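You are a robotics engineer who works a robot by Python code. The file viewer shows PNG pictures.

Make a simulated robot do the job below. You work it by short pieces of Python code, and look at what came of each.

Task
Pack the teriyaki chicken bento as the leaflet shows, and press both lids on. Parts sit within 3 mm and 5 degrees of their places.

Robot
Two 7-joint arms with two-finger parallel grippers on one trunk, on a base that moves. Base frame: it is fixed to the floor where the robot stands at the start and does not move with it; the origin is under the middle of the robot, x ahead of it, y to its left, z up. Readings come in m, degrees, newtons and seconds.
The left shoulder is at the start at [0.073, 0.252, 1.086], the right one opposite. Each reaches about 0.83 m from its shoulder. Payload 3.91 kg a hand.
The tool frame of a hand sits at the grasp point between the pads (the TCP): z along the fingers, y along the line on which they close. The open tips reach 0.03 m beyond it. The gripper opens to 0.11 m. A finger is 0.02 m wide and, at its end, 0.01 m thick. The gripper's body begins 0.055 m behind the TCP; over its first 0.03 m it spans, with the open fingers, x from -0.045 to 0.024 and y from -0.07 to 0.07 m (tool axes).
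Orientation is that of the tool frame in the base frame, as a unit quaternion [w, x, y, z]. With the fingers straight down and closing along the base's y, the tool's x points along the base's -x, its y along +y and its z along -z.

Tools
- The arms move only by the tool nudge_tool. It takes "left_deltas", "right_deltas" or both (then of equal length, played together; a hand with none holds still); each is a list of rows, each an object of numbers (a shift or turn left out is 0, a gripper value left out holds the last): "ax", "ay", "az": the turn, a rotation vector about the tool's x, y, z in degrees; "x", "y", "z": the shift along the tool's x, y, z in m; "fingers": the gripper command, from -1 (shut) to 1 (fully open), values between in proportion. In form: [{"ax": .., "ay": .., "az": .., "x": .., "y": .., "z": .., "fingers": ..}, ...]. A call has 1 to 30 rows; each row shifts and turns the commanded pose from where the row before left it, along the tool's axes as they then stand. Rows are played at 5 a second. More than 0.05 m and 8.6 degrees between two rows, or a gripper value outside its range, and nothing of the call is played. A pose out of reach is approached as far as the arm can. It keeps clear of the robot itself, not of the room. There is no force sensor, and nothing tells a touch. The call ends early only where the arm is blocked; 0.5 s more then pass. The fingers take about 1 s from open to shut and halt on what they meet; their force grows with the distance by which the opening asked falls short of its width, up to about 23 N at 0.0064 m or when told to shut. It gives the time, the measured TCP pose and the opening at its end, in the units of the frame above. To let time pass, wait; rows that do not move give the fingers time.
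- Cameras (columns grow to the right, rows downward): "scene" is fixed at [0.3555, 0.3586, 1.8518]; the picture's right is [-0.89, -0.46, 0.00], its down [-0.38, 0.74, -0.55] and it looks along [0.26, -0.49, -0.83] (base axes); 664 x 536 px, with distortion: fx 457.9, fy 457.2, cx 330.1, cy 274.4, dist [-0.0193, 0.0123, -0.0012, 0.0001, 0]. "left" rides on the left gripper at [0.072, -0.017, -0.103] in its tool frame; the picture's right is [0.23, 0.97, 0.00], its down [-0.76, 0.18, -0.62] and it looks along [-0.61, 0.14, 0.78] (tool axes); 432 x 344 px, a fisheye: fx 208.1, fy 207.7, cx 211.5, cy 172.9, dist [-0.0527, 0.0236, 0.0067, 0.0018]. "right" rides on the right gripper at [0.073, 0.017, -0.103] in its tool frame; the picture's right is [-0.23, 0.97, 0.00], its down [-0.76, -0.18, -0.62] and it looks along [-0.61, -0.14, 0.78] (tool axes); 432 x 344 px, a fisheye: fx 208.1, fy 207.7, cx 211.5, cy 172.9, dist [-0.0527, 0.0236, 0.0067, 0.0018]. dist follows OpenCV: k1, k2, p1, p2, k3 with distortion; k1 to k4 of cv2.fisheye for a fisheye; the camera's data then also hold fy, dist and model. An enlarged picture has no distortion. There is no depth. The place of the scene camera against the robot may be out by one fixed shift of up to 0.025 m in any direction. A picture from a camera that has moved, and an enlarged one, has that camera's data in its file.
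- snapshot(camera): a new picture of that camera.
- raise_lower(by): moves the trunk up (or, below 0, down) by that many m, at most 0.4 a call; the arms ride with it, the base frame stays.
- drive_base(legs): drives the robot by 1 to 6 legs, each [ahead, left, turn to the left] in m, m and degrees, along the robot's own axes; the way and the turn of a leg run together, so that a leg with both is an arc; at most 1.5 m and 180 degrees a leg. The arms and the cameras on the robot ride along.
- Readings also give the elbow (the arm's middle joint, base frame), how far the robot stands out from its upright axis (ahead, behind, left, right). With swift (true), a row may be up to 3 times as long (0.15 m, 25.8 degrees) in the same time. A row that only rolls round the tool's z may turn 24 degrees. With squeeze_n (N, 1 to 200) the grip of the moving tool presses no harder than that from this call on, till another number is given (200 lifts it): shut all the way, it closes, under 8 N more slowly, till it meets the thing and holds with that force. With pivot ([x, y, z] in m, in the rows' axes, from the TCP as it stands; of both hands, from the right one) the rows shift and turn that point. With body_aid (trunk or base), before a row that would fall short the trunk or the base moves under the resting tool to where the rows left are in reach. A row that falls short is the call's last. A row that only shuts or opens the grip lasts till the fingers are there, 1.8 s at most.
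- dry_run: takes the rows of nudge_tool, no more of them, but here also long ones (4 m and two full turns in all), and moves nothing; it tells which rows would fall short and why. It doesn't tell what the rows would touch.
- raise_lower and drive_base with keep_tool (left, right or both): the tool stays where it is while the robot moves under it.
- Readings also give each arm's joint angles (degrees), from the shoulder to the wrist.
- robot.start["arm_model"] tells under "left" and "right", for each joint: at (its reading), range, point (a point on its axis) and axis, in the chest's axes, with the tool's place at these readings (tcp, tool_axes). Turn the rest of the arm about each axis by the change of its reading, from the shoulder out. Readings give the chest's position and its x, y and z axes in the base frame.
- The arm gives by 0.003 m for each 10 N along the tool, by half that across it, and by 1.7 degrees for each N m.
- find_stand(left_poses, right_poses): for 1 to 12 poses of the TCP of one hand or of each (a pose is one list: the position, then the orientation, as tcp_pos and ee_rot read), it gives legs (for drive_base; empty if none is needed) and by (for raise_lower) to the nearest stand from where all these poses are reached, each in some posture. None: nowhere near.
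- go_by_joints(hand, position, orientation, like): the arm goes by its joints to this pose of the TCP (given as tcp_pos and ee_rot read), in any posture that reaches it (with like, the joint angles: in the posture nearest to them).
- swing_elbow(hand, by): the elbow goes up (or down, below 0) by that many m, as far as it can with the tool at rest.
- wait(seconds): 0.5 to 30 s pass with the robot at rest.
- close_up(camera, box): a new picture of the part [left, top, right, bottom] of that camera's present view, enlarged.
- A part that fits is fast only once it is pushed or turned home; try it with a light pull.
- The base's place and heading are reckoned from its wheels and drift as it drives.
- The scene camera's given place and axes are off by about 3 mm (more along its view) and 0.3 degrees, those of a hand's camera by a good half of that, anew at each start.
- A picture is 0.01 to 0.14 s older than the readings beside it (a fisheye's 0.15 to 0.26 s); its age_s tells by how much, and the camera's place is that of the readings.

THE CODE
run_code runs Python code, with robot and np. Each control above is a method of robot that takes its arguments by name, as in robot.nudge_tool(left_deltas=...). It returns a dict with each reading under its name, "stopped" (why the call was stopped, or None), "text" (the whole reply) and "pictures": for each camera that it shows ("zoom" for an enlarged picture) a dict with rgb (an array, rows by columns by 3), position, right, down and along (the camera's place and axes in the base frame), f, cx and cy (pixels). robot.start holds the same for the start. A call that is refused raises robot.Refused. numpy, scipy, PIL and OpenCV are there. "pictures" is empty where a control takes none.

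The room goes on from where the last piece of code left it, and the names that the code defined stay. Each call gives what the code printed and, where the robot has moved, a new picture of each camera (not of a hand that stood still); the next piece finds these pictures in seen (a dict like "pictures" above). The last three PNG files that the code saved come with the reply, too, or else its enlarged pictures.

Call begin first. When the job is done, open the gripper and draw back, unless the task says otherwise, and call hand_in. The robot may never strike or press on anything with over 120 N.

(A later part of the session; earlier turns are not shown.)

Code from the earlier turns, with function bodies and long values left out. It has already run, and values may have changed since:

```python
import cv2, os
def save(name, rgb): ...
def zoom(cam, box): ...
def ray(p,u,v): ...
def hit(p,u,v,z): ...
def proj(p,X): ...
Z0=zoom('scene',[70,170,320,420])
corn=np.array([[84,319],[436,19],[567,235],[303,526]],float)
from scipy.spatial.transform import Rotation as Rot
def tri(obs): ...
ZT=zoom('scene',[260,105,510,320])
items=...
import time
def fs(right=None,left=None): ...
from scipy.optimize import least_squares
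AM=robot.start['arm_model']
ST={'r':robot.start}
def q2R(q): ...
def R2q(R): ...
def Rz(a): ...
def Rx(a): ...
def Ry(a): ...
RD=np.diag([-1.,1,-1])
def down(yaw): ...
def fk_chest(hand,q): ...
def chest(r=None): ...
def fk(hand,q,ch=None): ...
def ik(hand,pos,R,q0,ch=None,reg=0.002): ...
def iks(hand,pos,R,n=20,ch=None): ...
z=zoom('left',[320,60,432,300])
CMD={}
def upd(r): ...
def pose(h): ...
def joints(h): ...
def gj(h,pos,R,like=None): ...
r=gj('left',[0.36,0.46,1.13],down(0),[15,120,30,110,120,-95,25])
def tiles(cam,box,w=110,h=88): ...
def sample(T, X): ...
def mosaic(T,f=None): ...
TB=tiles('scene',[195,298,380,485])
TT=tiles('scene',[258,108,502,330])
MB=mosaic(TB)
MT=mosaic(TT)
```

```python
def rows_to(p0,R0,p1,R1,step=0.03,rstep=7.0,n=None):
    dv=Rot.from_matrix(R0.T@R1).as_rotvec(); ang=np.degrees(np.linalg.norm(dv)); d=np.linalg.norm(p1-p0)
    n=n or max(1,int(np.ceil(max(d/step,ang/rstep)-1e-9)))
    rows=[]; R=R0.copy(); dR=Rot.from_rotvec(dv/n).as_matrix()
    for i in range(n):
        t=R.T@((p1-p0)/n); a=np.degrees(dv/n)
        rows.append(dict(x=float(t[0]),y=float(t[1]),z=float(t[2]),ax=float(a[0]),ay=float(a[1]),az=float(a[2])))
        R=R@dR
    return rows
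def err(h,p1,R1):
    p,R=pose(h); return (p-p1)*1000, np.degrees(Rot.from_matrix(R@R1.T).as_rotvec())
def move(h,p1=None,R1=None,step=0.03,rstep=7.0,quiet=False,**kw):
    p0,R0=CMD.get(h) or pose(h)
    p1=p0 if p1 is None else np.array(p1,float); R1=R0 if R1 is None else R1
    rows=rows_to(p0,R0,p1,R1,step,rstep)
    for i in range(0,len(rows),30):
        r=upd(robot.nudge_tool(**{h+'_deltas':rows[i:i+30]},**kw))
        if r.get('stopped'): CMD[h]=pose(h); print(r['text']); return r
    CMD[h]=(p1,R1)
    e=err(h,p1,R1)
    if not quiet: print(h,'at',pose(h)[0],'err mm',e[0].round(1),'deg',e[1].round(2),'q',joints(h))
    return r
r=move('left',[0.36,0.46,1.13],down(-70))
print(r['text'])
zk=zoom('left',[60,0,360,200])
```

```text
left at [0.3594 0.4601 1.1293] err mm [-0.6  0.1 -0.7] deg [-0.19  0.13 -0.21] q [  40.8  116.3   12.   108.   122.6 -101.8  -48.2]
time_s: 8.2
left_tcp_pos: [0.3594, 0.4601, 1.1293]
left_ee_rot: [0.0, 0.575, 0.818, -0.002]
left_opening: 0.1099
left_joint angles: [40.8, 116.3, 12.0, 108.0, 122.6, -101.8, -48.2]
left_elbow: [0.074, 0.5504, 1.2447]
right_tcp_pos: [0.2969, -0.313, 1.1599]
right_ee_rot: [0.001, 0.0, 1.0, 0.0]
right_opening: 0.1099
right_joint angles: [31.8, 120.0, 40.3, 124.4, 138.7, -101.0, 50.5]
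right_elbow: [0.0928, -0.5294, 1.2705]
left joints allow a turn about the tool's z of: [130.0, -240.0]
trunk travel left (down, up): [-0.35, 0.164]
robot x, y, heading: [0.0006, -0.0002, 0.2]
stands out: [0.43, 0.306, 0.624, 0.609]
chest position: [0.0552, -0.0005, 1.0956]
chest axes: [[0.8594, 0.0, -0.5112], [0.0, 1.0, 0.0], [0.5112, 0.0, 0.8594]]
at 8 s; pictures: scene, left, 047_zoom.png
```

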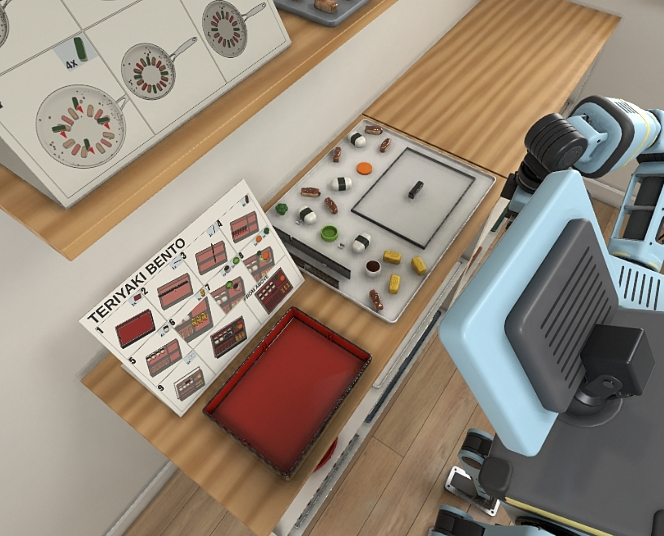

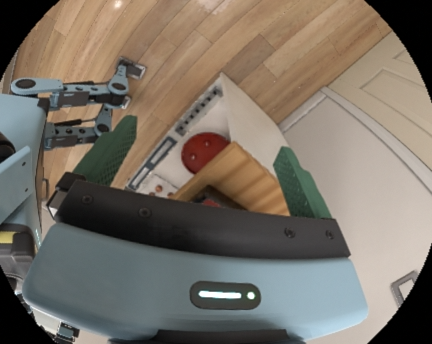

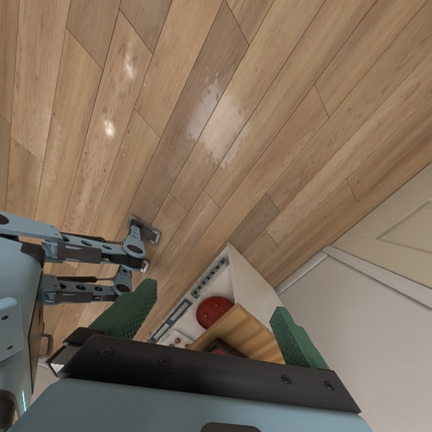

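```python
def hit_plane(p,u,v,P0,n):
    d=ray(p,u,v); n=np.asarray(n,float); t=((np.asarray(P0)-p['position'])@n)/(d@n); return p['position']+t*d
for yy in (0.1,0.15): print('knee',hit_plane(zk,148,268,[0,yy,0],[0,1,0]), hit_plane(zk,140,245,[0,yy+0.05,0],[0,1,0]))
print('foot',hit(zk,160,238,0.0),hit(zk,132,215,0.0),'cab',hit(zk,230,243,0.0))
def chest_at(x,y,hd,dz=0):
    cp,cR=chest(robot.start); return Rz(hd)@cp+np.array([x,y,dz]), Rz(hd)@cR
tg={k:hit(ZT,*v,0.90) for k,v in items.items()}
tg.update(riceL=np.array([0.665,0.18,0.92]),chL=np.array([0.56,0.21,0.92]),eggR=np.array([0.52,-0.03,0.92]),e2=np.array([0.46,-0.35,0.92]),dmid=np.array([0.76,-0.255,0.92]))
for st in [(0.11,-0.08,30),(0.12,-0.13,35),(0.10,-0.2,45),(0.08,-0.27,50)]:
    cp,cR=chest_at(*st); sh=cp+cR@np.array([0.02,-0.252,0])
    print(st,sh.round(3),{k:round(float(np.linalg.norm((v+[0,0,0.2]-sh))),2) for k,v in tg.items()})
```

```text
knee [0.1664 0.1    0.416 ] [0.0817 0.15   0.3369]
knee [0.1847 0.15   0.5127] [0.1138 0.2    0.4572]
foot [0.0927 0.1272 0.    ] [-0.0998  0.1542  0.    ] cab [0.5063 0.3608 0.    ]
(0.11, -0.08, 30) [ 0.299 -0.262  1.085] {'c1': 0.69, 'c2': 0.61, 'c3': 0.63, 'c4': 0.55, 'c5': 0.48, 'c6': 0.24, 'r1': 0.67, 'r2': 0.52, 'r3': 0.5, 'r4': 0.33, 'olid': 0.54, 'broc': 0.57, 'gcup': 0.42, 'sauce': 0.26, 'e1': 0.24, 'handle': 0.41, 'dA': 0.31, 'dB': 0.33, 'dslot': 0.49, 'riceL': 0.58, 'chL': 0.54, 'eggR': 0.32, 'e2': 0.19, 'dmid': 0.46}
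(0.12, -0.13, 35) [ 0.324 -0.295  1.085] {'c1': 0.65, 'c2': 0.57, 'c3': 0.59, 'c4': 0.52, 'c5': 0.44, 'c6': 0.22, 'r1': 0.63, 'r2': 0.48, 'r3': 0.47, 'r4': 0.3, 'olid': 0.5, 'broc': 0.55, 'gcup': 0.39, 'sauce': 0.24, 'e1': 0.21, 'handle': 0.37, 'dA': 0.29, 'dB': 0.31, 'dslot': 0.47, 'riceL': 0.59, 'chL': 0.56, 'eggR': 0.33, 'e2': 0.15, 'dmid': 0.44}
(0.1, -0.2, 45) [ 0.33  -0.327  1.085] {'c1': 0.62, 'c2': 0.54, 'c3': 0.57, 'c4': 0.51, 'c5': 0.43, 'c6': 0.24, 'r1': 0.6, 'r2': 0.47, 'r3': 0.47, 'r4': 0.29, 'olid': 0.48, 'broc': 0.54, 'gcup': 0.38, 'sauce': 0.24, 'e1': 0.2, 'handle': 0.34, 'dA': 0.29, 'dB': 0.32, 'dslot': 0.47, 'riceL': 0.61, 'chL': 0.59, 'eggR': 0.35, 'e2': 0.14, 'dmid': 0.44}
(0.08, -0.27, 50) [ 0.32  -0.377  1.085] {'c1': 0.6, 'c2': 0.52, 'c3': 0.56, 'c4': 0.51, 'c5': 0.43, 'c6': 0.27, 'r1': 0.58, 'r2': 0.46, 'r3': 0.48, 'r4': 0.31, 'olid': 0.46, 'broc': 0.55, 'gcup': 0.4, 'sauce': 0.26, 'e1': 0.22, 'handle': 0.32, 'dA': 0.32, 'dB': 0.35, 'dslot': 0.49, 'riceL': 0.66, 'chL': 0.63, 'eggR': 0.4, 'e2': 0.15, 'dmid': 0.46}
at 8 s; pictures: none, as the robot has not moved
```

```python
def drive(legs):
    r=upd(robot.drive_base(legs=legs)); CMD.clear(); return r
move('left',[0.36,0.46,1.13],down(-30))
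r=drive([[0.11,-0.08,0],[0,0,30]])
print(r['text'])
```

```text
left at [0.3613 0.4603 1.1299] err mm [ 1.3  0.3 -0.1] deg [-0.08  0.14  0.09] q [ 42.8 122.7   4.8 108.1 126.5 -95.9 -12.2]
time_s: 12.4
left_tcp_pos: [0.1979, 0.4954, 1.1298]
left_ee_rot: [0.001, 0.005, 1.0, -0.001]
left_opening: 0.1099
left_joint angles: [43.0, 122.6, 4.8, 108.1, 126.4, -95.8, -12.3]
left_elbow: [-0.0952, 0.4107, 1.2702]
right_tcp_pos: [0.5266, -0.2079, 1.161]
right_ee_rot: [0.0, -0.255, 0.967, 0.0]
right_opening: 0.1099
right_joint angles: [31.6, 120.0, 40.2, 124.6, 138.6, -100.9, 50.5]
right_elbow: [0.4535, -0.4958, 1.2724]
trunk travel left (down, up): [-0.351, 0.163]
robot x, y, heading: [0.1144, -0.0782, 29.7]
stands out: [0.409, 0.306, 0.608, 0.609]
chest position: [0.1612, -0.0554, 1.0967]
chest axes: [[0.7475, 0.4257, -0.51], [-0.4949, 0.869, -0.0001], [0.4432, 0.2525, 0.8602]]
at 12 s; pictures: scene, right, left
```

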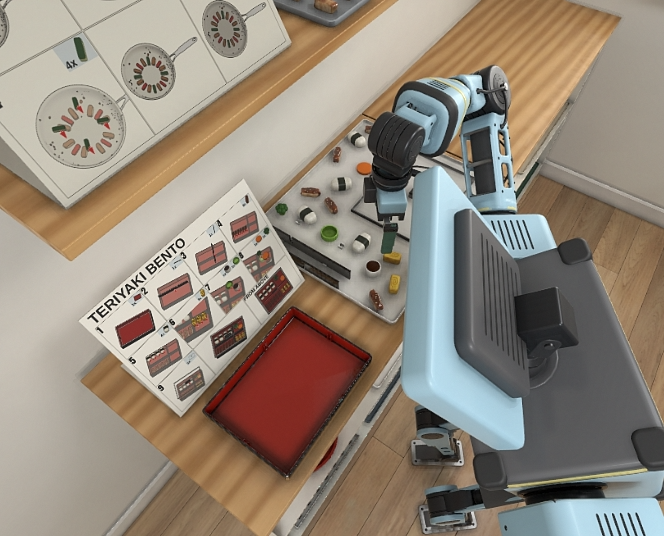

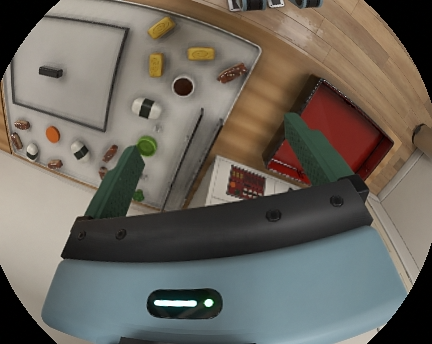

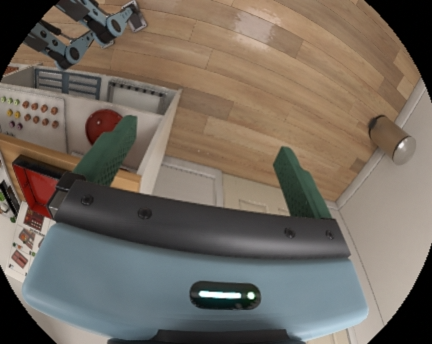

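```python
TL_=tiles('scene',[74,174,312,422]); ML=mosaic(TL_)
cpx=np.array([proj(ML,Z0['position']+ray(Z0,*c)) for c in corn]); print(cpx, ML['rgb'].shape)
def leafpts(x,uv):
    # x: BL(3), yaw, tilt, W,H ; uv in 0..1 (u right, v up)
    ex=Rz(x[3])@np.array([0,-1,0.]); ey=Rz(x[3])@np.array([np.cos(np.radians(x[4])),0,np.sin(np.radians(x[4]))])
    uv=np.asarray(uv,float); return x[:3]+uv[...,:1]*x[5]*ex+uv[...,1:]*x[6]*ey
cuv=[[0,1],[1,1],[1,0],[0,0]]
s=least_squares(lambda x:np.r_[(proj(ML,leafpts(x,cuv))-cpx).ravel(),(x[2]-0.88)*1e4],[0.76,0.25,0.88,-8,55,0.42,0.297])
LEAF=s.x; print(LEAF,s.fun); print(leafpts(LEAF,cuv))
def fproj(p,X):
    d=np.asarray(X,float)-p['position']; x=d@p['right']; y=d@p['down']; z=d@p['along']
    r=np.hypot(x,y); th=np.arctan2(r,z); k=p['dist']
    if p.get('model')=='fisheye':
        td=th*(1+k[0]*th**2+k[1]*th**4+k[2]*th**6+k[3]*th**8); s=td/np.maximum(r,1e-12)
        return np.stack([p['cx']+p['f']*x*s,p['cy']+p['fy']*y*s],-1)
    a=x/z;b=y/z;r2=a*a+b*b;g=1+k[0]*r2+k[1]*r2*r2
    return np.stack([p['cx']+p['f']*(a*g+2*k[2]*a*b+k[3]*(r2+2*a*a)),p['cy']+p['fy']*(b*g+k[2]*(r2+2*b*b)+2*k[3]*a*b)],-1)
def snap(cam):
    r=robot.snapshot(camera=cam); return r['pictures'][cam]
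p=snap('right'); pr,Rr=pose('right')
print(Rr.T@(p['position']-pr), Rr.T@p['right'],Rr.T@p['down'],Rr.T@p['along'])
p=snap('right'); print(p['position'],p['along'])
```

```text
[[  32.0329  877.5568]
 [1023.4622   32.5425]
 [1392.4497  640.9751]
 [ 648.8716 1460.6519]] (1503, 1437, 3)
[ 0.768   0.2507  0.88   -8.782  59.7705  0.426   0.3051] [ 0.2538  0.6564 -0.4851 -0.6191  0.6664  0.6576 -0.3898 -0.7392  0.    ]
[[ 0.9198  0.2272  1.1436]
 [ 0.8548 -0.1938  1.1436]
 [ 0.7029 -0.1703  0.88  ]
 [ 0.768   0.2507  0.88  ]]
[ 0.0722  0.0169 -0.1021] [-0.2273  0.9737  0.0011] [-0.7619 -0.177  -0.623 ] [-0.6065 -0.1425  0.7822]
[ 0.4555 -0.2288  1.2631] [ 0.5979  0.1751 -0.7822]
at 12 s; pictures: 058_zoom.png, 059_zoom.png, 060_zoom.png
```

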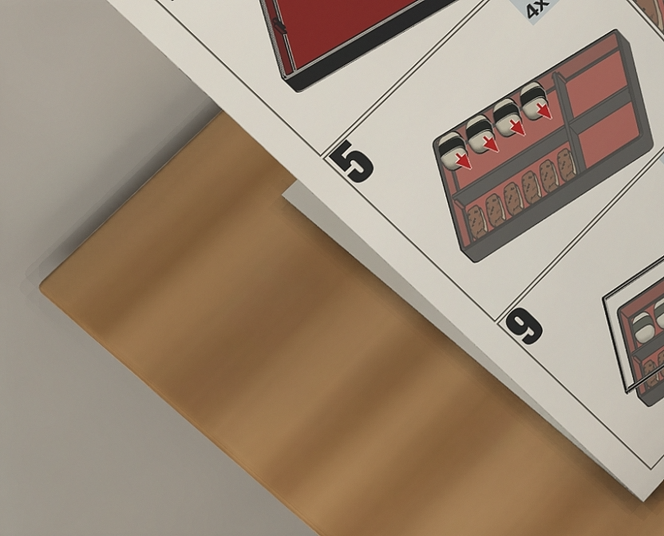

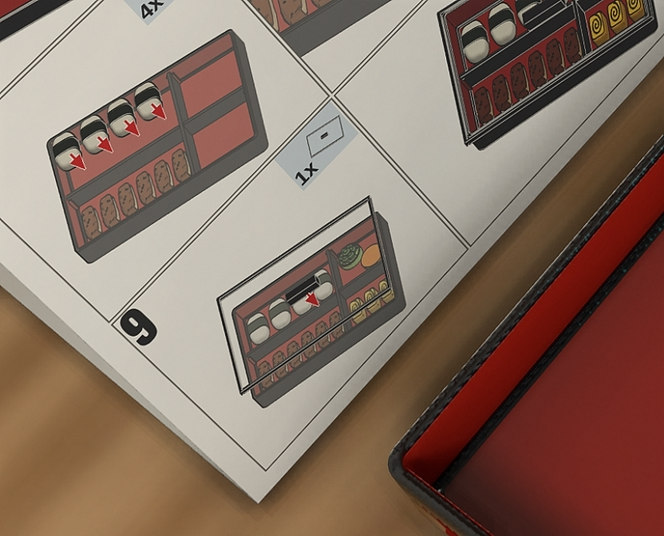

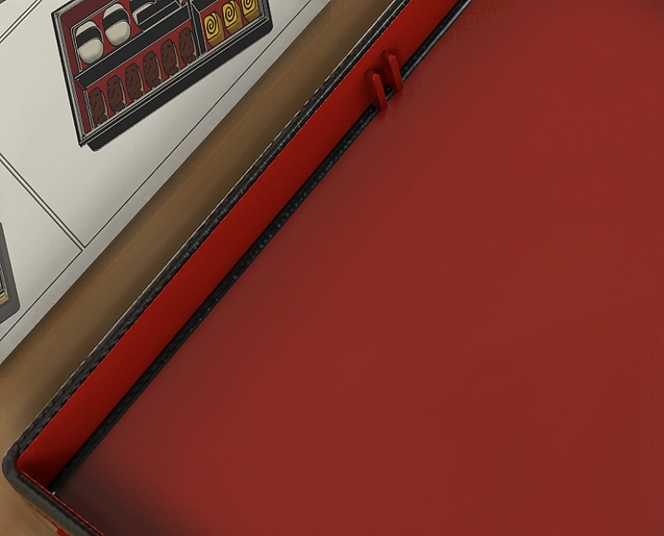

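```python
def nopic(): save('none.png',np.zeros((4,4,3),np.uint8))
def ori(yaw,pitch=0,roll=0): return Rz(yaw)@Ry(-pitch)@Rx(roll)@RD
def dry(h,p1,R1):
    p0,R0=CMD.get(h) or pose(h)
    rows=rows_to(p0,R0,np.array(p1,float),R1,0.045,8)
    return robot.dry_run(**{h+'_deltas':rows[:30]})['text']
print(dry('right',[0.58,-0.05,1.10],ori(0,50)))
r=move('right',[0.58,-0.05,1.10],ori(0,50))
print(r['text'])
```

```text
every row is in reach
right at [ 0.5803 -0.0515  1.1007] err mm [ 0.3 -1.5  0.7] deg [-0.06  0.2  -0.15] q [  0.7 146.7  61.1 137.9  87.4 -89.  122.2]
time_s: 14.6
left_tcp_pos: [0.1975, 0.4956, 1.1311]
left_ee_rot: [0.0, 0.005, 1.0, -0.001]
left_opening: 0.1099
left_joint angles: [42.9, 122.7, 4.8, 108.1, 126.4, -95.9, -12.4]
left_elbow: [-0.096, 0.4122, 1.2713]
right_tcp_pos: [0.5803, -0.0515, 1.1007]
right_ee_rot: [0.421, 0.001, 0.907, -0.001]
right_opening: 0.1099
right_joint angles: [0.7, 146.7, 61.1, 137.9, 87.4, -89.0, 122.2]
right_elbow: [0.5167, -0.3261, 1.3352]
right joints allow a turn about the tool's z of: [50.0, -290.0]
trunk travel left (down, up): [-0.351, 0.163]
robot x, y, heading: [0.1145, -0.0781, 29.6]
stands out: [0.479, 0.306, 0.607, 0.487]
chest position: [0.1616, -0.0555, 1.0968]
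chest axes: [[0.7475, 0.4255, -0.5101], [-0.4946, 0.8691, 0.0001], [0.4434, 0.2522, 0.8601]]
at 15 s; pictures: scene, right
```

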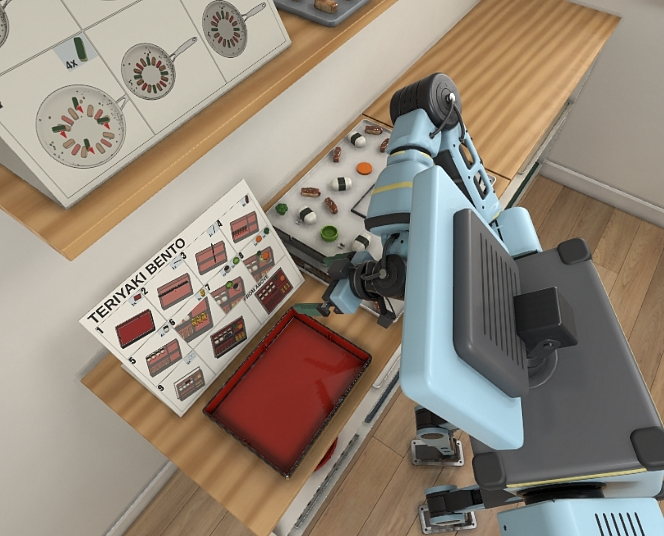

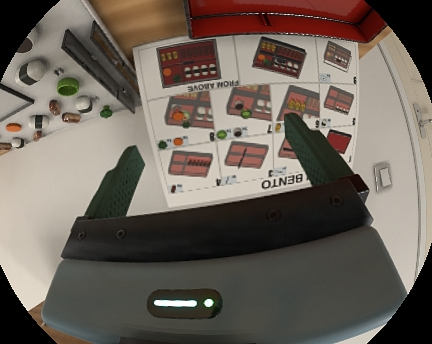

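```python
def fray(p,u,v):
    k=p['dist']; a=(u-p['cx'])/p['f']; b=(v-p['cy'])/p['fy']; td=np.hypot(a,b); th=td
    for _ in range(20): th=td/(1+k[0]*th**2+k[1]*th**4+k[2]*th**6+k[3]*th**8)
    s=np.sin(th)/max(td,1e-9); return p['along']*np.cos(th)+p['right']*a*s+p['down']*b*s
print(dry('left',[0.36,0.50,1.25],ori(-25,80)))
r=move('left',[0.36,0.50,1.25],ori(-25,80))
```

```text
every row is in reach
left at [0.3596 0.5001 1.2493] err mm [-0.4  0.1 -0.7] deg [ 0.05 -0.04  0.32] q [ 21.9 101.9  31.8  96.5 161.8 -50.7 -52.5]
at 17 s; pictures: scene, left
```

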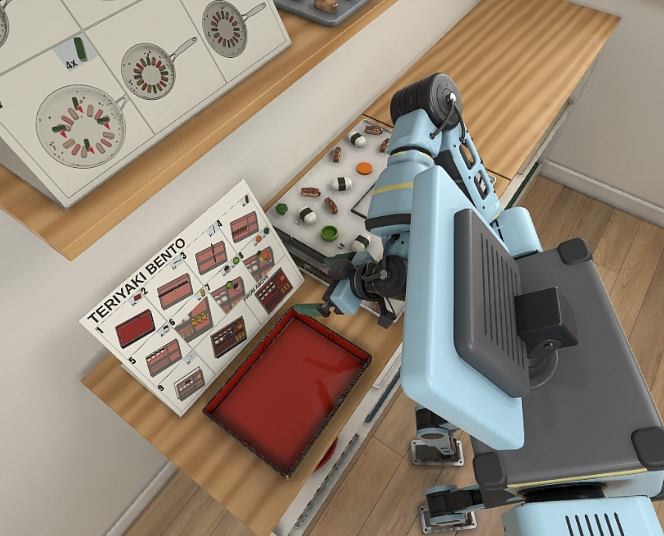

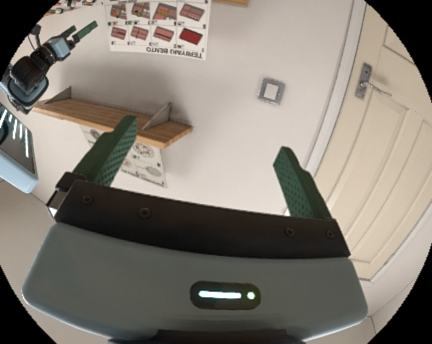

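```python
pl=seen['left']; ps=seen['scene']
def tri2(L):
    A=np.zeros((3,3)); b=np.zeros(3)
    for o,d in L:
        d=d/np.linalg.norm(d); M=np.eye(3)-np.outer(d,d); A+=M; b+=M@o
    return np.linalg.solve(A,b)
X=tri2([(pl['position'],fray(pl,163,147)),(ps['position'],ray(ps,70,262))]); print('shelf corner',X)
n=Rz(-8.5)@[1,0,0]
def hp(o,d,P0,n): return o+d*((np.asarray(P0)-o)@n)/(d@n)
for uv in [(192,127),(170,103),(70,87),(33,108)]: print(uv,hp(pl['position'],fray(pl,*uv),[1.013,0.2874,0],n), hp(pl['position'],fray(pl,*uv),X,np.array([0,0,1.])))
```

```text
shelf corner [0.7407 0.2318 1.4416]
(192, 127) [0.9991 0.1941 1.4376] [1.0113 0.1886 1.4416]
(170, 103) [0.982  0.0801 1.3603] [ 1.3429 -0.1433  1.4416]
(70, 87) [ 0.8839 -0.5765  1.3657] [ 1.1663 -1.071   1.4416]
(33, 108) [ 0.8119 -1.0584  1.553 ] [ 0.6368 -0.5625  1.4416]
at 17 s; pictures: none, as the robot has not moved
```

```python
def htiles(cam,box,s=110):
    x0,y0,x1,y1=box; x0=max(0,x0);y0=max(0,y0);x1=min(432,x1);y1=min(344,y1)
    nx=max(1,int(np.ceil((x1-x0-10)/(s-10)))); ny=max(1,int(np.ceil((y1-y0-10)/(s-10))))
    xs=np.linspace(x0,x1-s,nx) if nx>1 else [min(max(0,(x0+x1-s)/2),432-s)]
    ys=np.linspace(y0,y1-s,ny) if ny>1 else [min(max(0,(y0+y1-s)/2),344-s)]
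    return [zoom(cam,[x,y,x+s,y+s]) for y in ys for x in xs]
def grab(cam,pts,s=110,m=6,ymax=225):
    robot.wait(seconds=0.5)
    p=snap(cam); q=fproj(p,np.array(pts)); 
    q[:,0]=np.clip(q[:,0],45,390); q[:,1]=np.clip(q[:,1],0,ymax)
    T=htiles(cam,[q[:,0].min()-m,q[:,1].min()-m,q[:,0].max()+m,q[:,1].max()+m],s)
    return dict(cam=cam,T=T,snap=p)
lp=leafpts(LEAF,[[u,v] for u in (0,.5,1) for v in (0,.5,1)])
CV=[]
t=time.time()
CV.append(grab('right',lp)); print(len(CV[0]['T']),time.time()-t)
for P,R in [([0.62,-0.02,1.07],ori(-8,25)),([0.62,0.10,1.08],ori(-45,20)),([0.64,-0.15,1.08],ori(40,20)),([0.66,0.0,1.09],ori(-8,0)),([0.62,0.0,1.06],ori(-8,20,20)),([0.62,0.0,1.06],ori(-8,20,-20))]:
    print(dry('right',P,R))
nopic()
```

```text
6 6.795483589172363
every row is in reach
right hand would fall short: row 2, 3, 4, 5, 6, 7 (row 2: joint 2, 6 at its end (1 is at the shoulder); short by 0.011 m and 3.0 degrees; another posture of the arm reaches the last pose; with body_aid the robot looks for a place from which the rows are in reach)
every row is in reach
every row is in reach
every row is in reach
right hand would fall short: row 3, 4, 5 (row 3: joint 2, 6 at its end (1 is at the shoulder); short by 0.005 m and 2.0 degrees; another posture of the arm reaches the last pose; with body_aid the robot looks for a place from which the rows are in reach)
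at 18 s; pictures: scene
```

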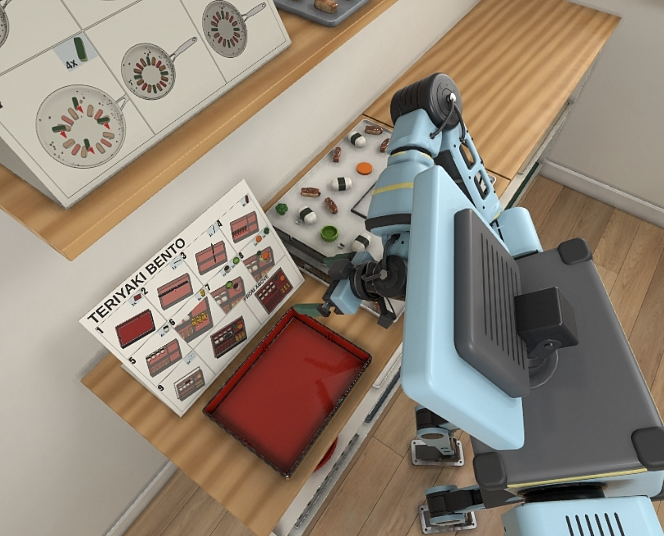

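```python
def trymove(h,P,R,**kw):
    t=dry(h,P,R)
    if 'every row is in reach' not in t: print('SKIP',P,t[:200]); return False
    move(h,P,R,**kw); print('   elbow',ST['r'][h+'_elbow']); return True
for P,R in [([0.62,-0.02,1.07],ori(-8,25)),([0.64,-0.15,1.08],ori(40,20)),([0.66,0.0,1.09],ori(-8,0)),([0.64,0.10,1.06],ori(-45,5)),([0.62,0.0,1.06],ori(-8,20,20)),([0.64,0.06,1.04],ori(-8,10,-15))]:
    if trymove('right',P,R): CV.append(grab('right',lp))
nopic()
```

```text
right at [ 0.6197 -0.0208  1.0698] err mm [-0.3 -0.8 -0.2] deg [-0.05  0.11 -0.23] q [-13.  144.2  64.5 117.7 101.  -87.  110.5]
   elbow [0.5647, -0.3117, 1.2855]
right at [ 0.6389 -0.15    1.0798] err mm [-1.1  0.  -0.2] deg [-0.17 -0.19  0.36] q [ -8.1 108.7  66.8 126.4 103.9 -87.   42.9]
   elbow [0.5306, -0.4861, 1.1823]
right at [0.6596 0.001  1.0902] err mm [-0.4  1.   0.2] deg [-0.34  0.02  0.09] q [-17.6 146.1  63.4  92.2 123.5 -89.1  87.4]
   elbow [0.5775, -0.2939, 1.2695]
SKIP [0.64, 0.1, 1.06] right hand would fall short: row 2, 3, 4, 5 (row 2: joint 2 at its end (1 is at the shoulder); short by 0.013 m and 4.0 degrees; another posture of the arm reaches the last pose; with body_aid the rob
right at [0.6194 0.0005 1.0597] err mm [-0.6  0.5 -0.3] deg [-0.27 -0.25 -0.26] q [-11.  135.8  61.2 124.   95.7 -66.5 110. ]
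   elbow [0.5672, -0.3611, 1.2706]
SKIP [0.64, 0.06, 1.04] right hand would fall short: row 3, 4, 5 (row 3: joint 2 at its end (1 is at the shoulder); short by 0.003 m and 2.0 degrees; another posture of the arm reaches the last pose; with body_aid the robot
at 26 s; pictures: scene, right
```

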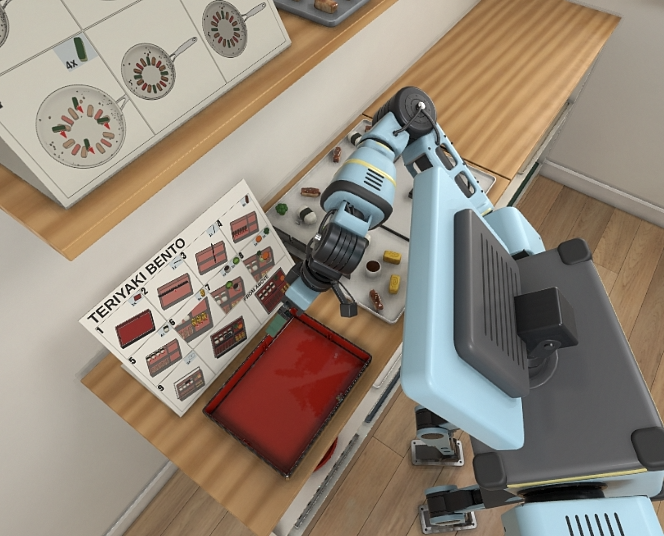

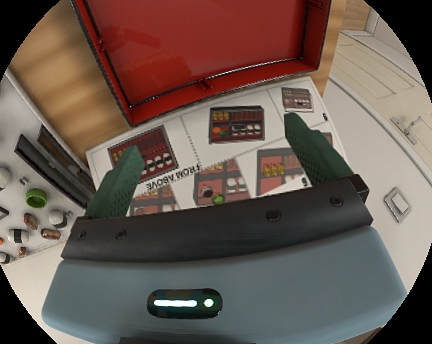

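```python
def branch(hand,pos,R,q0,ch=None):
    # best-margin posture near q0
    rg=np.array(AM[hand]['range'])
    def f(q):
        p,Rr,_=fk(hand,q,ch); m=np.minimum(q-rg[:,0],rg[:,1]-q)
        return np.r_[(p-pos)*300,Rot.from_matrix(Rr@R.T).as_rotvec()*60,0.003*np.maximum(0,35-m)]
    s=least_squares(f,np.clip(q0,rg[:,0]+1,rg[:,1]-1),bounds=(rg[:,0],rg[:,1]))
    q=s.x; return q,float(np.min(np.minimum(q-rg[:,0],rg[:,1]-q))),float(np.linalg.norm(s.fun[:6])),fk(hand,q,ch)[2][3]
QA=np.array([-30,125,80,100,100,-95,50.]); QB=np.array([125,30,-70,90,95,-100,50.])
for nm,P in dict(riceL=[0.665,0.18,0.92],riceLh=[0.665,0.18,1.02],chL=[0.56,0.21,0.92],mid=[0.6,0.08,0.93],midh=[0.6,0.08,1.06],eggR=[0.52,-0.03,0.92],c6=[0.526,-0.197,0.92],e2=[0.46,-0.35,0.92],dmid=[0.76,-0.255,0.93],c4=[0.828,-0.429,0.92],c4h=[0.828,-0.429,1.02],lid=[0.566,-0.576,0.93]).items():
    o=[]
    for Q in (QA,QB):
        q,m,e,el=branch('right',np.array(P),down(-8),Q); o.append(f"{q.round(0)} m{m:.0f} e{e:.2f} {el.round(2)}")
    print(nm,' | '.join(o))
```

```text
riceL [-58. 147.  90.  95.  90. -73. 100.] m0 e28.06 [ 0.63 -0.26  1.09] | [ 133.    8. -108.   63.  108.  -81.   90.] m31 e0.00 [ 0.59 -0.12  1.15]
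riceLh [-47. 147.  90.  93.  99. -77.  99.] m0 e29.62 [ 0.63 -0.26  1.15] | [ 142.    6. -108.   58.  116.  -89.   86.] m26 e0.00 [ 0.58 -0.12  1.2 ]
chL [-58. 147.  90. 108.  89. -68. 113.] m0 e35.86 [ 0.63 -0.26  1.09] | [ 132.    3. -102.   76.  104.  -82.  108.] m26 e0.00 [ 0.58 -0.1   1.15]
mid [-55. 147.  90. 105.  94. -87. 109.] m0 e6.34 [ 0.63 -0.26  1.11] | [ 136.   27. -104.  100.  102.  -81.  108.] m34 e0.00 [ 0.62 -0.22  1.16]
midh [-38. 147.  90. 100. 109. -92. 106.] m0 e9.12 [ 0.62 -0.27  1.19] | [147.  26. -97.  93. 114. -93. 104.] m22 e0.00 [ 0.6  -0.23  1.22]
eggR [-38. 138.  71. 131. 100. -77. 123.] m9 e0.00 [ 0.62 -0.31  1.18] | [ 136.   43. -102.  131.   98.  -82.  124.] m13 e0.00 [ 0.62 -0.32  1.15]
c6 [ -8. 106.  40. 144. 101. -81. 101.] m0 e4.20 [ 0.53 -0.5   1.16] | [  82.   74.  -41.  144.   95. -105.  104.] m0 e4.19 [ 0.54 -0.49  1.03]
e2 [ -26.   55.   77.  144.  102. -115.   64.] m0 e16.36 [ 0.33 -0.58  0.99] | [ 153.  125. -103.  144.  102. -114.   63.] m0 e16.36 [ 0.32 -0.59  0.99]
dmid [-14. 111.  38.  99. 103. -80.  60.] m35 e0.00 [ 0.55 -0.48  1.17] | [ 138.   75. -105.   99.   95.  -91.   61.] m24 e0.00 [ 0.55 -0.48  1.11]
c4 [ -6. 106.  22.  72. 107. -80.  27.] m35 e0.00 [ 0.53 -0.5   1.15] | [ 137.   81. -105.   72.   92.  -91.   29.] m24 e0.00 [ 0.53 -0.51  1.1 ]
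c4h [  8. 117.   9.  68. 119. -86.  22.] m29 e0.00 [ 0.52 -0.48  1.22] | [ 141.   78.  -93.   68.   87. -107.   27.] m8 e0.00 [ 0.54 -0.5   1.12]
lid [ -48.   49.   93.  112.   87. -104.   18.] m11 e0.00 [ 0.27 -0.6   1.05] | [104. 133. -80. 112. 100. -83.  16.] m14 e0.00 [ 0.26 -0.59  1.15]
at 26 s; pictures: none, as the robot has not moved
```

```python
LW,LH=1400,1000
gu,gv=np.meshgrid((np.arange(LW)+0.5)/LW,1-(np.arange(LH)+0.5)/LH)
LG=leafpts(LEAF,np.stack([gu,gv],-1))
REF=cv2.cvtColor(sample([ML],LG),cv2.COLOR_RGB2GRAY)
sift=cv2.SIFT_create(4000); kR,dR=sift.detectAndCompute(REF,None)
def px2uv(p): return np.stack([(p[...,0]+0.5)/LW,1-(p[...,1]+0.5)/LH],-1)
def match_view(V):
    im=cv2.cvtColor(sample(V['T'],LG),cv2.COLOR_RGB2GRAY)
    k,d=sift.detectAndCompute(im,None)
    ms=cv2.BFMatcher().knnMatch(d,dR,k=2); g=[a for a,b in ms if a.distance<0.75*b.distance]
    a=np.float32([k[m.queryIdx].pt for m in g]); b=np.float32([kR[m.trainIdx].pt for m in g])
    ok=np.linalg.norm(a-b,axis=1)<200
    Hh,inl=cv2.findHomography(b[ok],a[ok],cv2.RANSAC,2.5)
    g2=np.stack(np.meshgrid(np.arange(LW),np.arange(LH)),-1).astype(np.float64)
    w=cv2.perspectiveTransform(g2.reshape(1,-1,2),Hh).reshape(LH,LW,2)
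    im2=cv2.cvtColor(sample(V['T'],leafpts(LEAF,px2uv(w))),cv2.COLOR_RGB2GRAY)
    pts=cv2.goodFeaturesToTrack(cv2.GaussianBlur(REF,(0,0),1.5),500,0.03,28,blockSize=15)[:,0].astype(int)
    A=cv2.GaussianBlur(REF,(0,0),1.2); B=cv2.GaussianBlur(im2,(0,0),1.2); uv=[];dirs=[]
    for x,y in pts:
        h=22;s=5
        if x<h+s+10 or y<h+s+10 or x>LW-h-s-11 or y>LH-h-s-11: continue
        win=B[y-h-s:y+h+s+1,x-h-s:x+h+s+1]
        if (win==0).sum()>3: continue
        c=cv2.matchTemplate(win,A[y-h:y+h+1,x-h:x+h+1],cv2.TM_CCOEFF_NORMED); j,i=np.unravel_index(c.argmax(),c.shape)
        if c.max()<0.9 or min(i,j)==0 or max(i,j)==2*s: continue
        dx=0.5*(c[j,i-1]-c[j,i+1])/(c[j,i-1]-2*c[j,i]+c[j,i+1]); dy=0.5*(c[j-1,i]-c[j+1,i])/(c[j-1,i]-2*c[j,i]+c[j+1,i])
        pp=cv2.perspectiveTransform(np.array([[[x+i-s+dx,y+j-s+dy]]],float),Hh)[0,0]
        D=leafpts(LEAF,px2uv(pp))-V['T'][0]['position']; z=V['T'][0]
        dirs.append([D@z['right']/(D@z['along']),D@z['down']/(D@z['along'])]); uv.append(px2uv(np.array([x,y],float)))
    V['uv']=np.array(uv); V['xy']=np.array(dirs); return int(inl.sum()),len(uv)
for V in CV: print(match_view(V))
```

```text
(676, 205)
(655, 128)
(438, 98)
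(491, 92)
(521, 94)
at 26 s; pictures: none, as the robot has not moved
```

```python
trymove('right',[0.58,-0.30,1.07],down(10))
q,m,e,el=branch('right',np.array([0.58,-0.30,1.07]),down(10),QB); print(q,m,e,el)
r=gj('right',[0.58,-0.30,1.07],down(10),q); print(r['text'])
```

```text
SKIP [0.58, -0.3, 1.07] right hand would fall short: row 7 (row 7: joint 6 at its end (1 is at the shoulder); short by 0.018 m and 2.0 degrees; another posture of the arm reaches the last pose; with body_aid the robot looks 
[ 60.8391 120.7895 -10.8406 128.9674 124.5059 -89.8005  47.3934] 15.032557828426349 0.00015118013021345013 [ 0.3936 -0.5454  1.2441]
time_s: 29.8
left_tcp_pos: [0.3593, 0.5002, 1.249]
left_ee_rot: [0.628, 0.165, 0.748, -0.138]
left_opening: 0.1099
left_joint angles: [22.1, 101.8, 31.7, 96.5, 161.6, -50.7, -52.3]
left_elbow: [-0.0763, 0.4689, 1.1658]
right_tcp_pos: [0.5792, -0.2997, 1.0699]
right_ee_rot: [0.002, -0.087, 0.996, -0.002]
right_opening: 0.1099
right_joint angles: [61.3, 120.1, -10.9, 129.3, 123.9, -90.4, 48.0]
right_elbow: [0.3952, -0.5446, 1.2386]
trunk travel left (down, up): [-0.351, 0.163]
robot x, y, heading: [0.1144, -0.0782, 29.7]
stands out: [0.574, 0.306, 0.639, 0.623]
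chest position: [0.1612, -0.0554, 1.0965]
chest axes: [[0.7474, 0.4255, -0.5102], [-0.4947, 0.869, 0.0], [0.4434, 0.2524, 0.8601]]
at 30 s; pictures: scene, right
```

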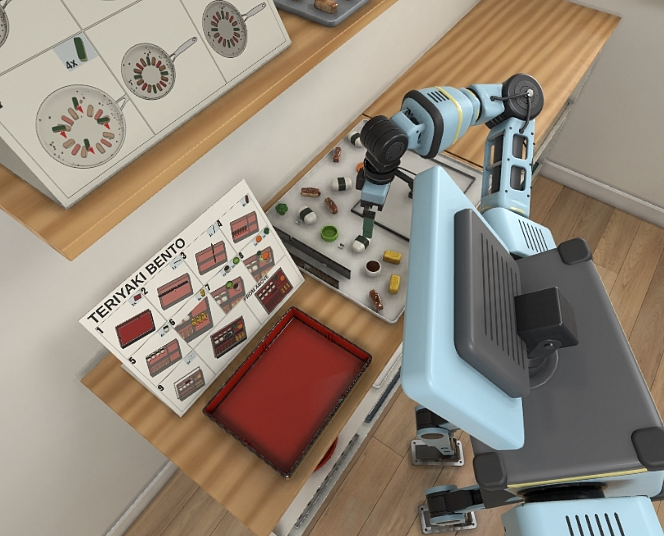

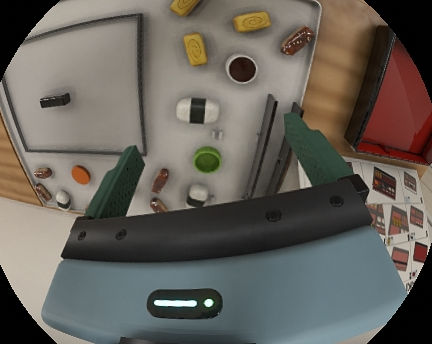

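```python
TV=[]
TV.append(grab('right',[[0.45,-0.17,0.9],[0.9,-0.2,0.9],[0.85,-0.5,0.9],[0.45,-0.45,0.9]],s=90))
def gjB(P,R,Q=None,h='right'):
    q,m,e,el=branch(h,np.array(P,float),R,QB if Q is None else Q); print('plan',q.round(0),round(m),round(e,3),el)
    assert e<0.1
    r=gj(h,P,R,q); print('got',joints(h),ST['r'][h+'_elbow']); return r
gjB([0.58,-0.18,1.03],down(0))
M=mosaic(TV[0]['T']); print(M['rgb'].shape); save('t.png',M['rgb'])
```

```text
plan [ 142.   73.  -86.  131.  111. -104.   91.] 11 0.0 [ 0.5562 -0.4757  1.1351]
got [ 131.8   72.8  -77.   131.6  109.1 -105.2   91.3] [0.5591, -0.4733, 1.1251]
(1251, 1371, 3)
at 34 s; pictures: scene, right, t.png
```

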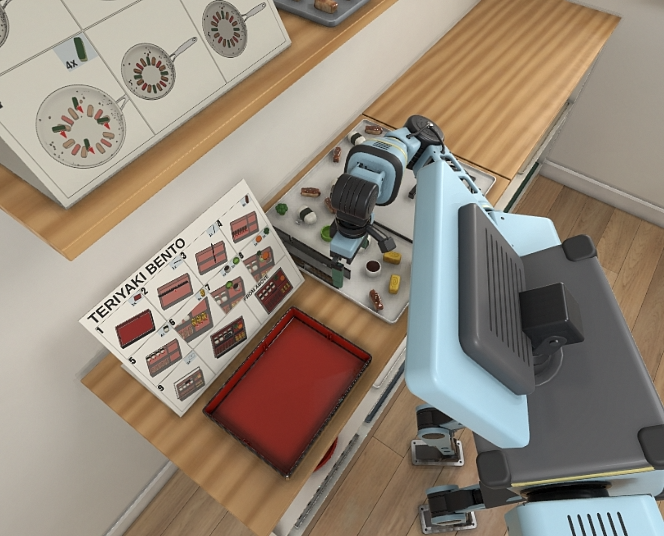

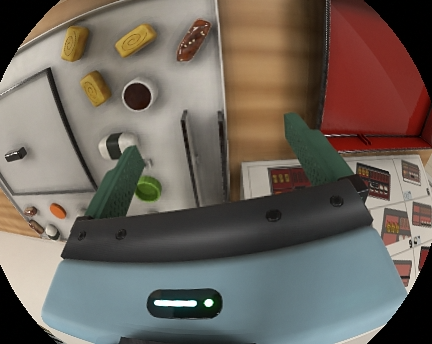

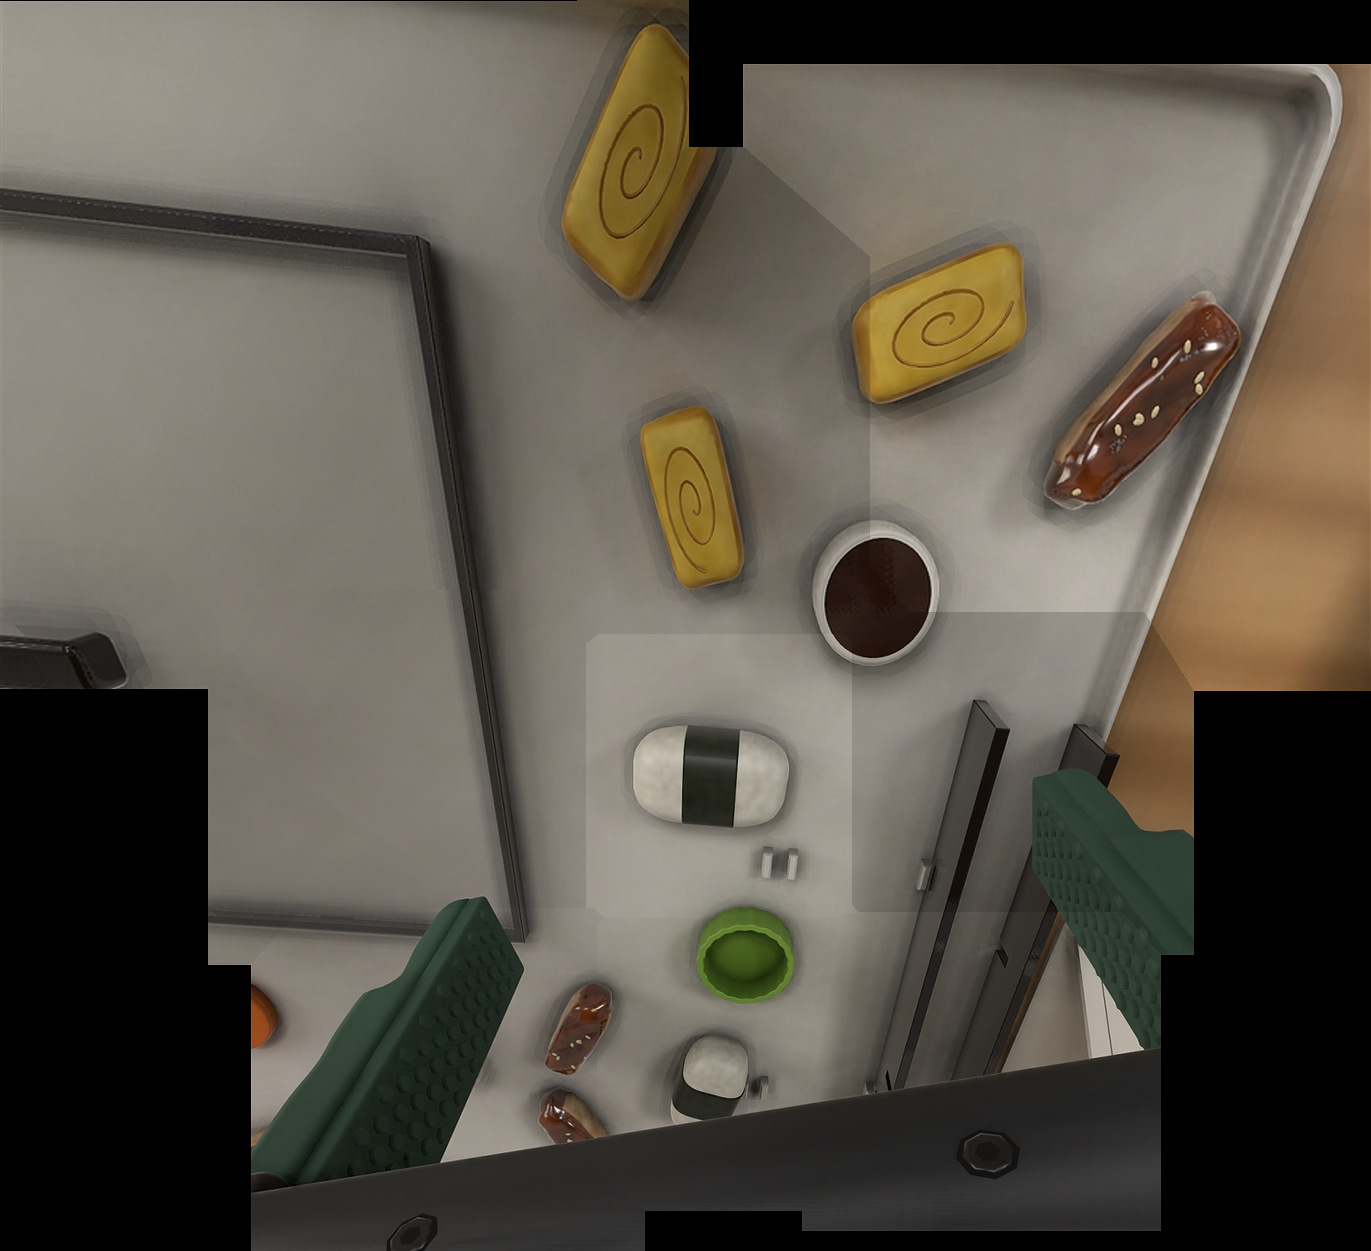

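```python
print(ST['r']['chest position'],ST['r']['trunk travel left (down, up)'])
def go(h,P,R=None,**kw):
    R=(CMD.get(h) or pose(h))[1] if R is None else R
    t=dry(h,P,R)
    if 'every row is in reach' not in t: raise RuntimeError('unreachable '+t[:300])
    r=move(h,P,R,**kw)
    if r.get('stopped'): raise RuntimeError('stopped')
    return r
BV=[]
bp=[[0.45,-0.07,0.92],[0.70,-0.10,0.92],[0.74,0.23,0.92],[0.49,0.26,0.92],[0.6,0.08,0.9]]
for P,R in [([0.64,0.10,1.06],ori(-45,5)),([0.64,0.06,1.04],ori(-8,10,-15)),([0.66,0.12,1.04],ori(-70,10))]:
    if trymove('right',P,R): CV.append(grab('right',lp)); print(match_view(CV[-1]))
for P,R in [([0.57,0.08,1.06],ori(-8,0))]:
    if trymove('right',P,R): BV.append(grab('right',bp,s=90))
print(ST['r']['chest position'])
nopic()
```

```text
[0.1607, -0.0548, 1.1063] [-0.351, 0.163]
right at [0.6399 0.1007 1.0594] err mm [-0.1  0.7 -0.6] deg [-0.22  0.12 -0.34] q [ 138.9   20.2  -89.5   81.   102.8 -103.1  136.5]
   elbow [0.6085, -0.1901, 1.1928]
(317, 63)
right at [0.6413 0.0592 1.0391] err mm [ 1.3 -0.8 -0.9] deg [-0.14  0.01 -0.1 ] q [ 145.2   20.2 -102.5   85.8  106.2 -105.1  100.9]
   elbow [0.6011, -0.195, 1.2174]
(421, 75)
right at [0.66   0.1203 1.04  ] err mm [0.  0.3 0. ] deg [-0.16  0.16 -0.08] q [ 144.2   12.1 -105.2   69.2  110.8  -98.8  153.2]
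   elbow [0.5871, -0.1477, 1.2158]
(325, 68)
right at [0.5712 0.0802 1.0604] err mm [1.2 0.2 0.4] deg [-0.02 -0.23 -0.02] q [145.2  25.3 -93.2  97.5 112.8 -94.4 110.2]
   elbow [0.6058, -0.2249, 1.2163]
[0.1597, -0.0553, 1.0979]
at 44 s; pictures: scene, right
```

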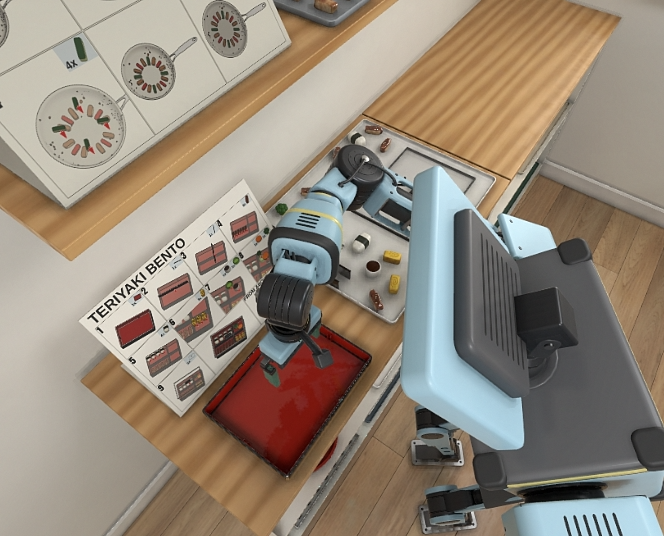

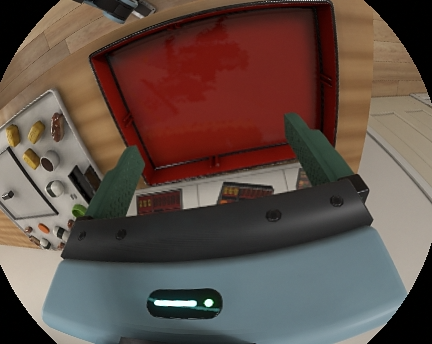

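```python
def camR(p):
    R=np.stack([p['right'],p['down'],p['along']],1); U,_,Vt=np.linalg.svd(R); return U@Vt
def corr(p,c):
    # c: dt (cam axes, m), drot (cam axes, rad)
    R=camR(p); q=dict(p); q['position']=p['position']+R@c[:3]; R=R@Rot.from_rotvec(c[3:6]).as_matrix()
    q['right'],q['down'],q['along']=R[:,0],R[:,1],R[:,2]; return q
SR=camR(ML)
def scene_dirs(uv):
    D=leafpts(LEAF,uv)-ML['position']; return D@SR
def planepts(sc,pl,d):
    q=corr(ML,sc); D=d@camR(q).T
    n=Rz(pl[1])@np.array([-np.sin(np.radians(pl[2])),0,np.cos(np.radians(pl[2]))]); P0=leafpts(LEAF,[0.5,0.5])+n*pl[0]
    return q['position']+D*(((P0-q['position'])@n)/(D@n))[:,None]
def solve(views,sp=0.0003,sr=0.0006,x0=None):
    N=len(views)
    def f(x,split=False):
        sc=x[:6];pl=x[6:9];he={'right':x[9:15],'left':x[15:21]};res=[]
        for i,V in enumerate(views):
            X=planepts(sc,pl,scene_dirs(V['uv'])); q=corr(corr(V['T'][0],he[V['cam']]),x[21+6*i:27+6*i])
            D=(X-q['position'])@camR(q); res.append((D[:,:2]/D[:,2:]-V['xy']).ravel()/0.0006)
        if split: return res
        pri=[x[:3]/0.03,x[3:6]/0.01,x[9:12]/0.003,x[12:15]/0.005,x[15:18]/0.003,x[18:21]/0.005,(x[21:].reshape(-1,6)/np.array([sp]*3+[sr]*3)).ravel()]
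        return np.concatenate(res+pri)
    x=np.r_[np.zeros(6),0,LEAF[3],LEAF[4],np.zeros(12+6*N)]
    s=least_squares(f,x,loss='soft_l1',x_scale='jac')
    cov=np.linalg.inv(s.jac.T@s.jac); sd=np.sqrt(np.diag(cov)); x=s.x
    print('scene dt',SR@x[:3]*1000,'rot',np.degrees(x[3:6]),'sd',sd[:3]*1000)
    print('plane',x[6:9]); print('right',x[9:12]*1000,np.degrees(x[12:15]),'sd',sd[9:12]*1000,np.degrees(sd[12:15]))
    print('left',x[15:18]*1000,np.degrees(x[18:21]),'sd',sd[15:18]*1000,np.degrees(sd[18:21]))
    for i,r in enumerate(f(x,True)): print(i,round(float(r.std()),2),x[21+6*i:24+6*i]*1000,np.degrees(x[24+6*i:27+6*i]))
    return x
XC=solve(CV)
```

```text
scene dt [ -5.0761  -2.8741 -11.4353] rot [-0.1665 -0.0671 -0.1204] sd [1.1187 0.7789 3.0921]
plane [ 0.0163 -8.6677 60.0519]
right [ 0.4345 -0.1646  1.6884] [ 0.0249  0.17   -0.0817] sd [0.4188 0.4982 0.9446] [0.0362 0.0569 0.0467]
left [-0.  0.  0.] [-0. -0. -0.] sd [3. 3. 3.] [0.2865 0.2865 0.2865]
0 0.3 [-0.7618 -0.3358 -0.018 ] [-0.0482 -0.0223 -0.0106]
1 0.41 [0.1923 0.6889 0.1132] [ 0.1254 -0.0349  0.0207]
2 0.25 [-0.4732 -0.1589 -0.0331] [ 0.0408  0.0069 -0.0549]
3 0.36 [ 1.1409 -0.5694  0.583 ] [0.0715 0.0053 0.0334]
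4 0.72 [0.6069 0.146  0.1132] [-0.0385  0.0314  0.017 ]
5 0.36 [ 0.0164  0.2987 -0.6597] [-0.0266 -0.0898 -0.0018]
6 0.26 [ 0.0525 -0.2263 -0.441 ] [-0.0128  0.1124 -0.1768]
7 0.43 [-0.4661  0.2468  0.1159] [-0.0035  0.0098  0.0192]
at 44 s; pictures: none, as the robot has not moved
```

```python
XC=solve(CV,0.0006,0.0015)
CAL={'scene':XC[:6].copy(),'right':XC[9:15].copy(),'left':np.zeros(6)}
def cT(T,cam): return [corr(z,CAL[cam]) for z in T]
def ortho(T,c,yaw,z,w,h,res=0.0004):
    # picture: up = frame +x, right = frame -y
    W=int(round(w/res));H=int(round(h/res)); uu,vv=np.meshgrid((np.arange(W)-(W-1)/2)*res,(np.arange(H)-(H-1)/2)*res)
    R=Rz(yaw); X=np.array([c[0],c[1],z])+(-vv)[...,None]*R[:,0]+(-uu)[...,None]*R[:,1]
    return sample(T,X)
def grid(im,res,step=0.01,lab=2,col=(0,255,255)):
    im=im.copy(); H,W=im.shape[:2]
    for k in range(-60,61):
        u=int(round((W-1)/2+k*step/res)); v=int(round((H-1)/2-k*step/res))
        if 0<=u<W:
            cv2.line(im,(u,0),(u,8 if k%lab else 14),col,1); cv2.line(im,(u,H-1),(u,H-9),col,1)
            if k%lab==0: cv2.putText(im,f'{k*step*1000:.0f}',(u-10,26),0,0.38,col,1)
        if 0<=v<H:
            cv2.line(im,(0,v),(8 if k%lab else 14,v),col,1); cv2.line(im,(W-1,v),(W-9,v),col,1)
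            if k%lab==0: cv2.putText(im,f'{k*step*1000:.0f}',(16,v+4),0,0.38,col,1)
    return im
def gam(im,g=0.6): return (255*(im/255.)**g).astype(np.uint8)
a=ortho(cT([MB],'scene'),[0.59,0.075],-8.5,0.905,0.36,0.27,0.0004); b=ortho(cT(BV[0]['T'],'right'),[0.59,0.075],-8.5,0.905,0.36,0.27,0.0004)
save('a.png',np.vstack([grid(gam(a),0.0004),grid(gam(b),0.0004)]))
print(planepts(XC[:6],XC[6:9],scene_dirs(np.array(cuv,float))))
```

```text
scene dt [ -4.9747  -2.4311 -11.048 ] rot [-0.1642 -0.0359 -0.0642] sd [1.7918 1.245  4.2309]
plane [ 0.0164 -8.7318 60.0554]
right [ 0.5514 -0.1393  1.4279] [ 0.0226  0.1249 -0.0549] sd [0.689  0.8038 1.2656] [0.0672 0.1043 0.082 ]
left [ 0. -0. -0.] [ 0.  0. -0.] sd [3. 3. 3.] [0.2865 0.2865 0.2865]
0 0.3 [-0.7144 -0.3215 -0.0323] [-0.0746 -0.0352 -0.0321]
1 0.41 [0.2044 0.7953 0.1201] [ 0.1309 -0.05    0.0216]
2 0.24 [-0.4427 -0.1497 -0.0775] [ 0.0466  0.012  -0.0476]
3 0.36 [ 1.0569 -0.5051  0.6103] [0.0845 0.0101 0.0566]
4 0.73 [ 0.5669 -0.0022  0.1396] [-0.0851  0.0452  0.0229]
5 0.34 [ 0.1465  0.4279 -0.6307] [-0.0159 -0.1146  0.006 ]
6 0.25 [-0.0337 -0.2898 -0.354 ] [-0.0299  0.1162 -0.1548]
7 0.42 [-0.5337  0.269   0.235 ] [-0.0105  0.0248  0.0539]
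[[ 0.9019  0.2301  1.1467]
 [ 0.8384 -0.1816  1.1463]
 [ 0.6904 -0.1594  0.8865]
 [ 0.7539  0.2532  0.8867]]
at 44 s; pictures: a.png
```

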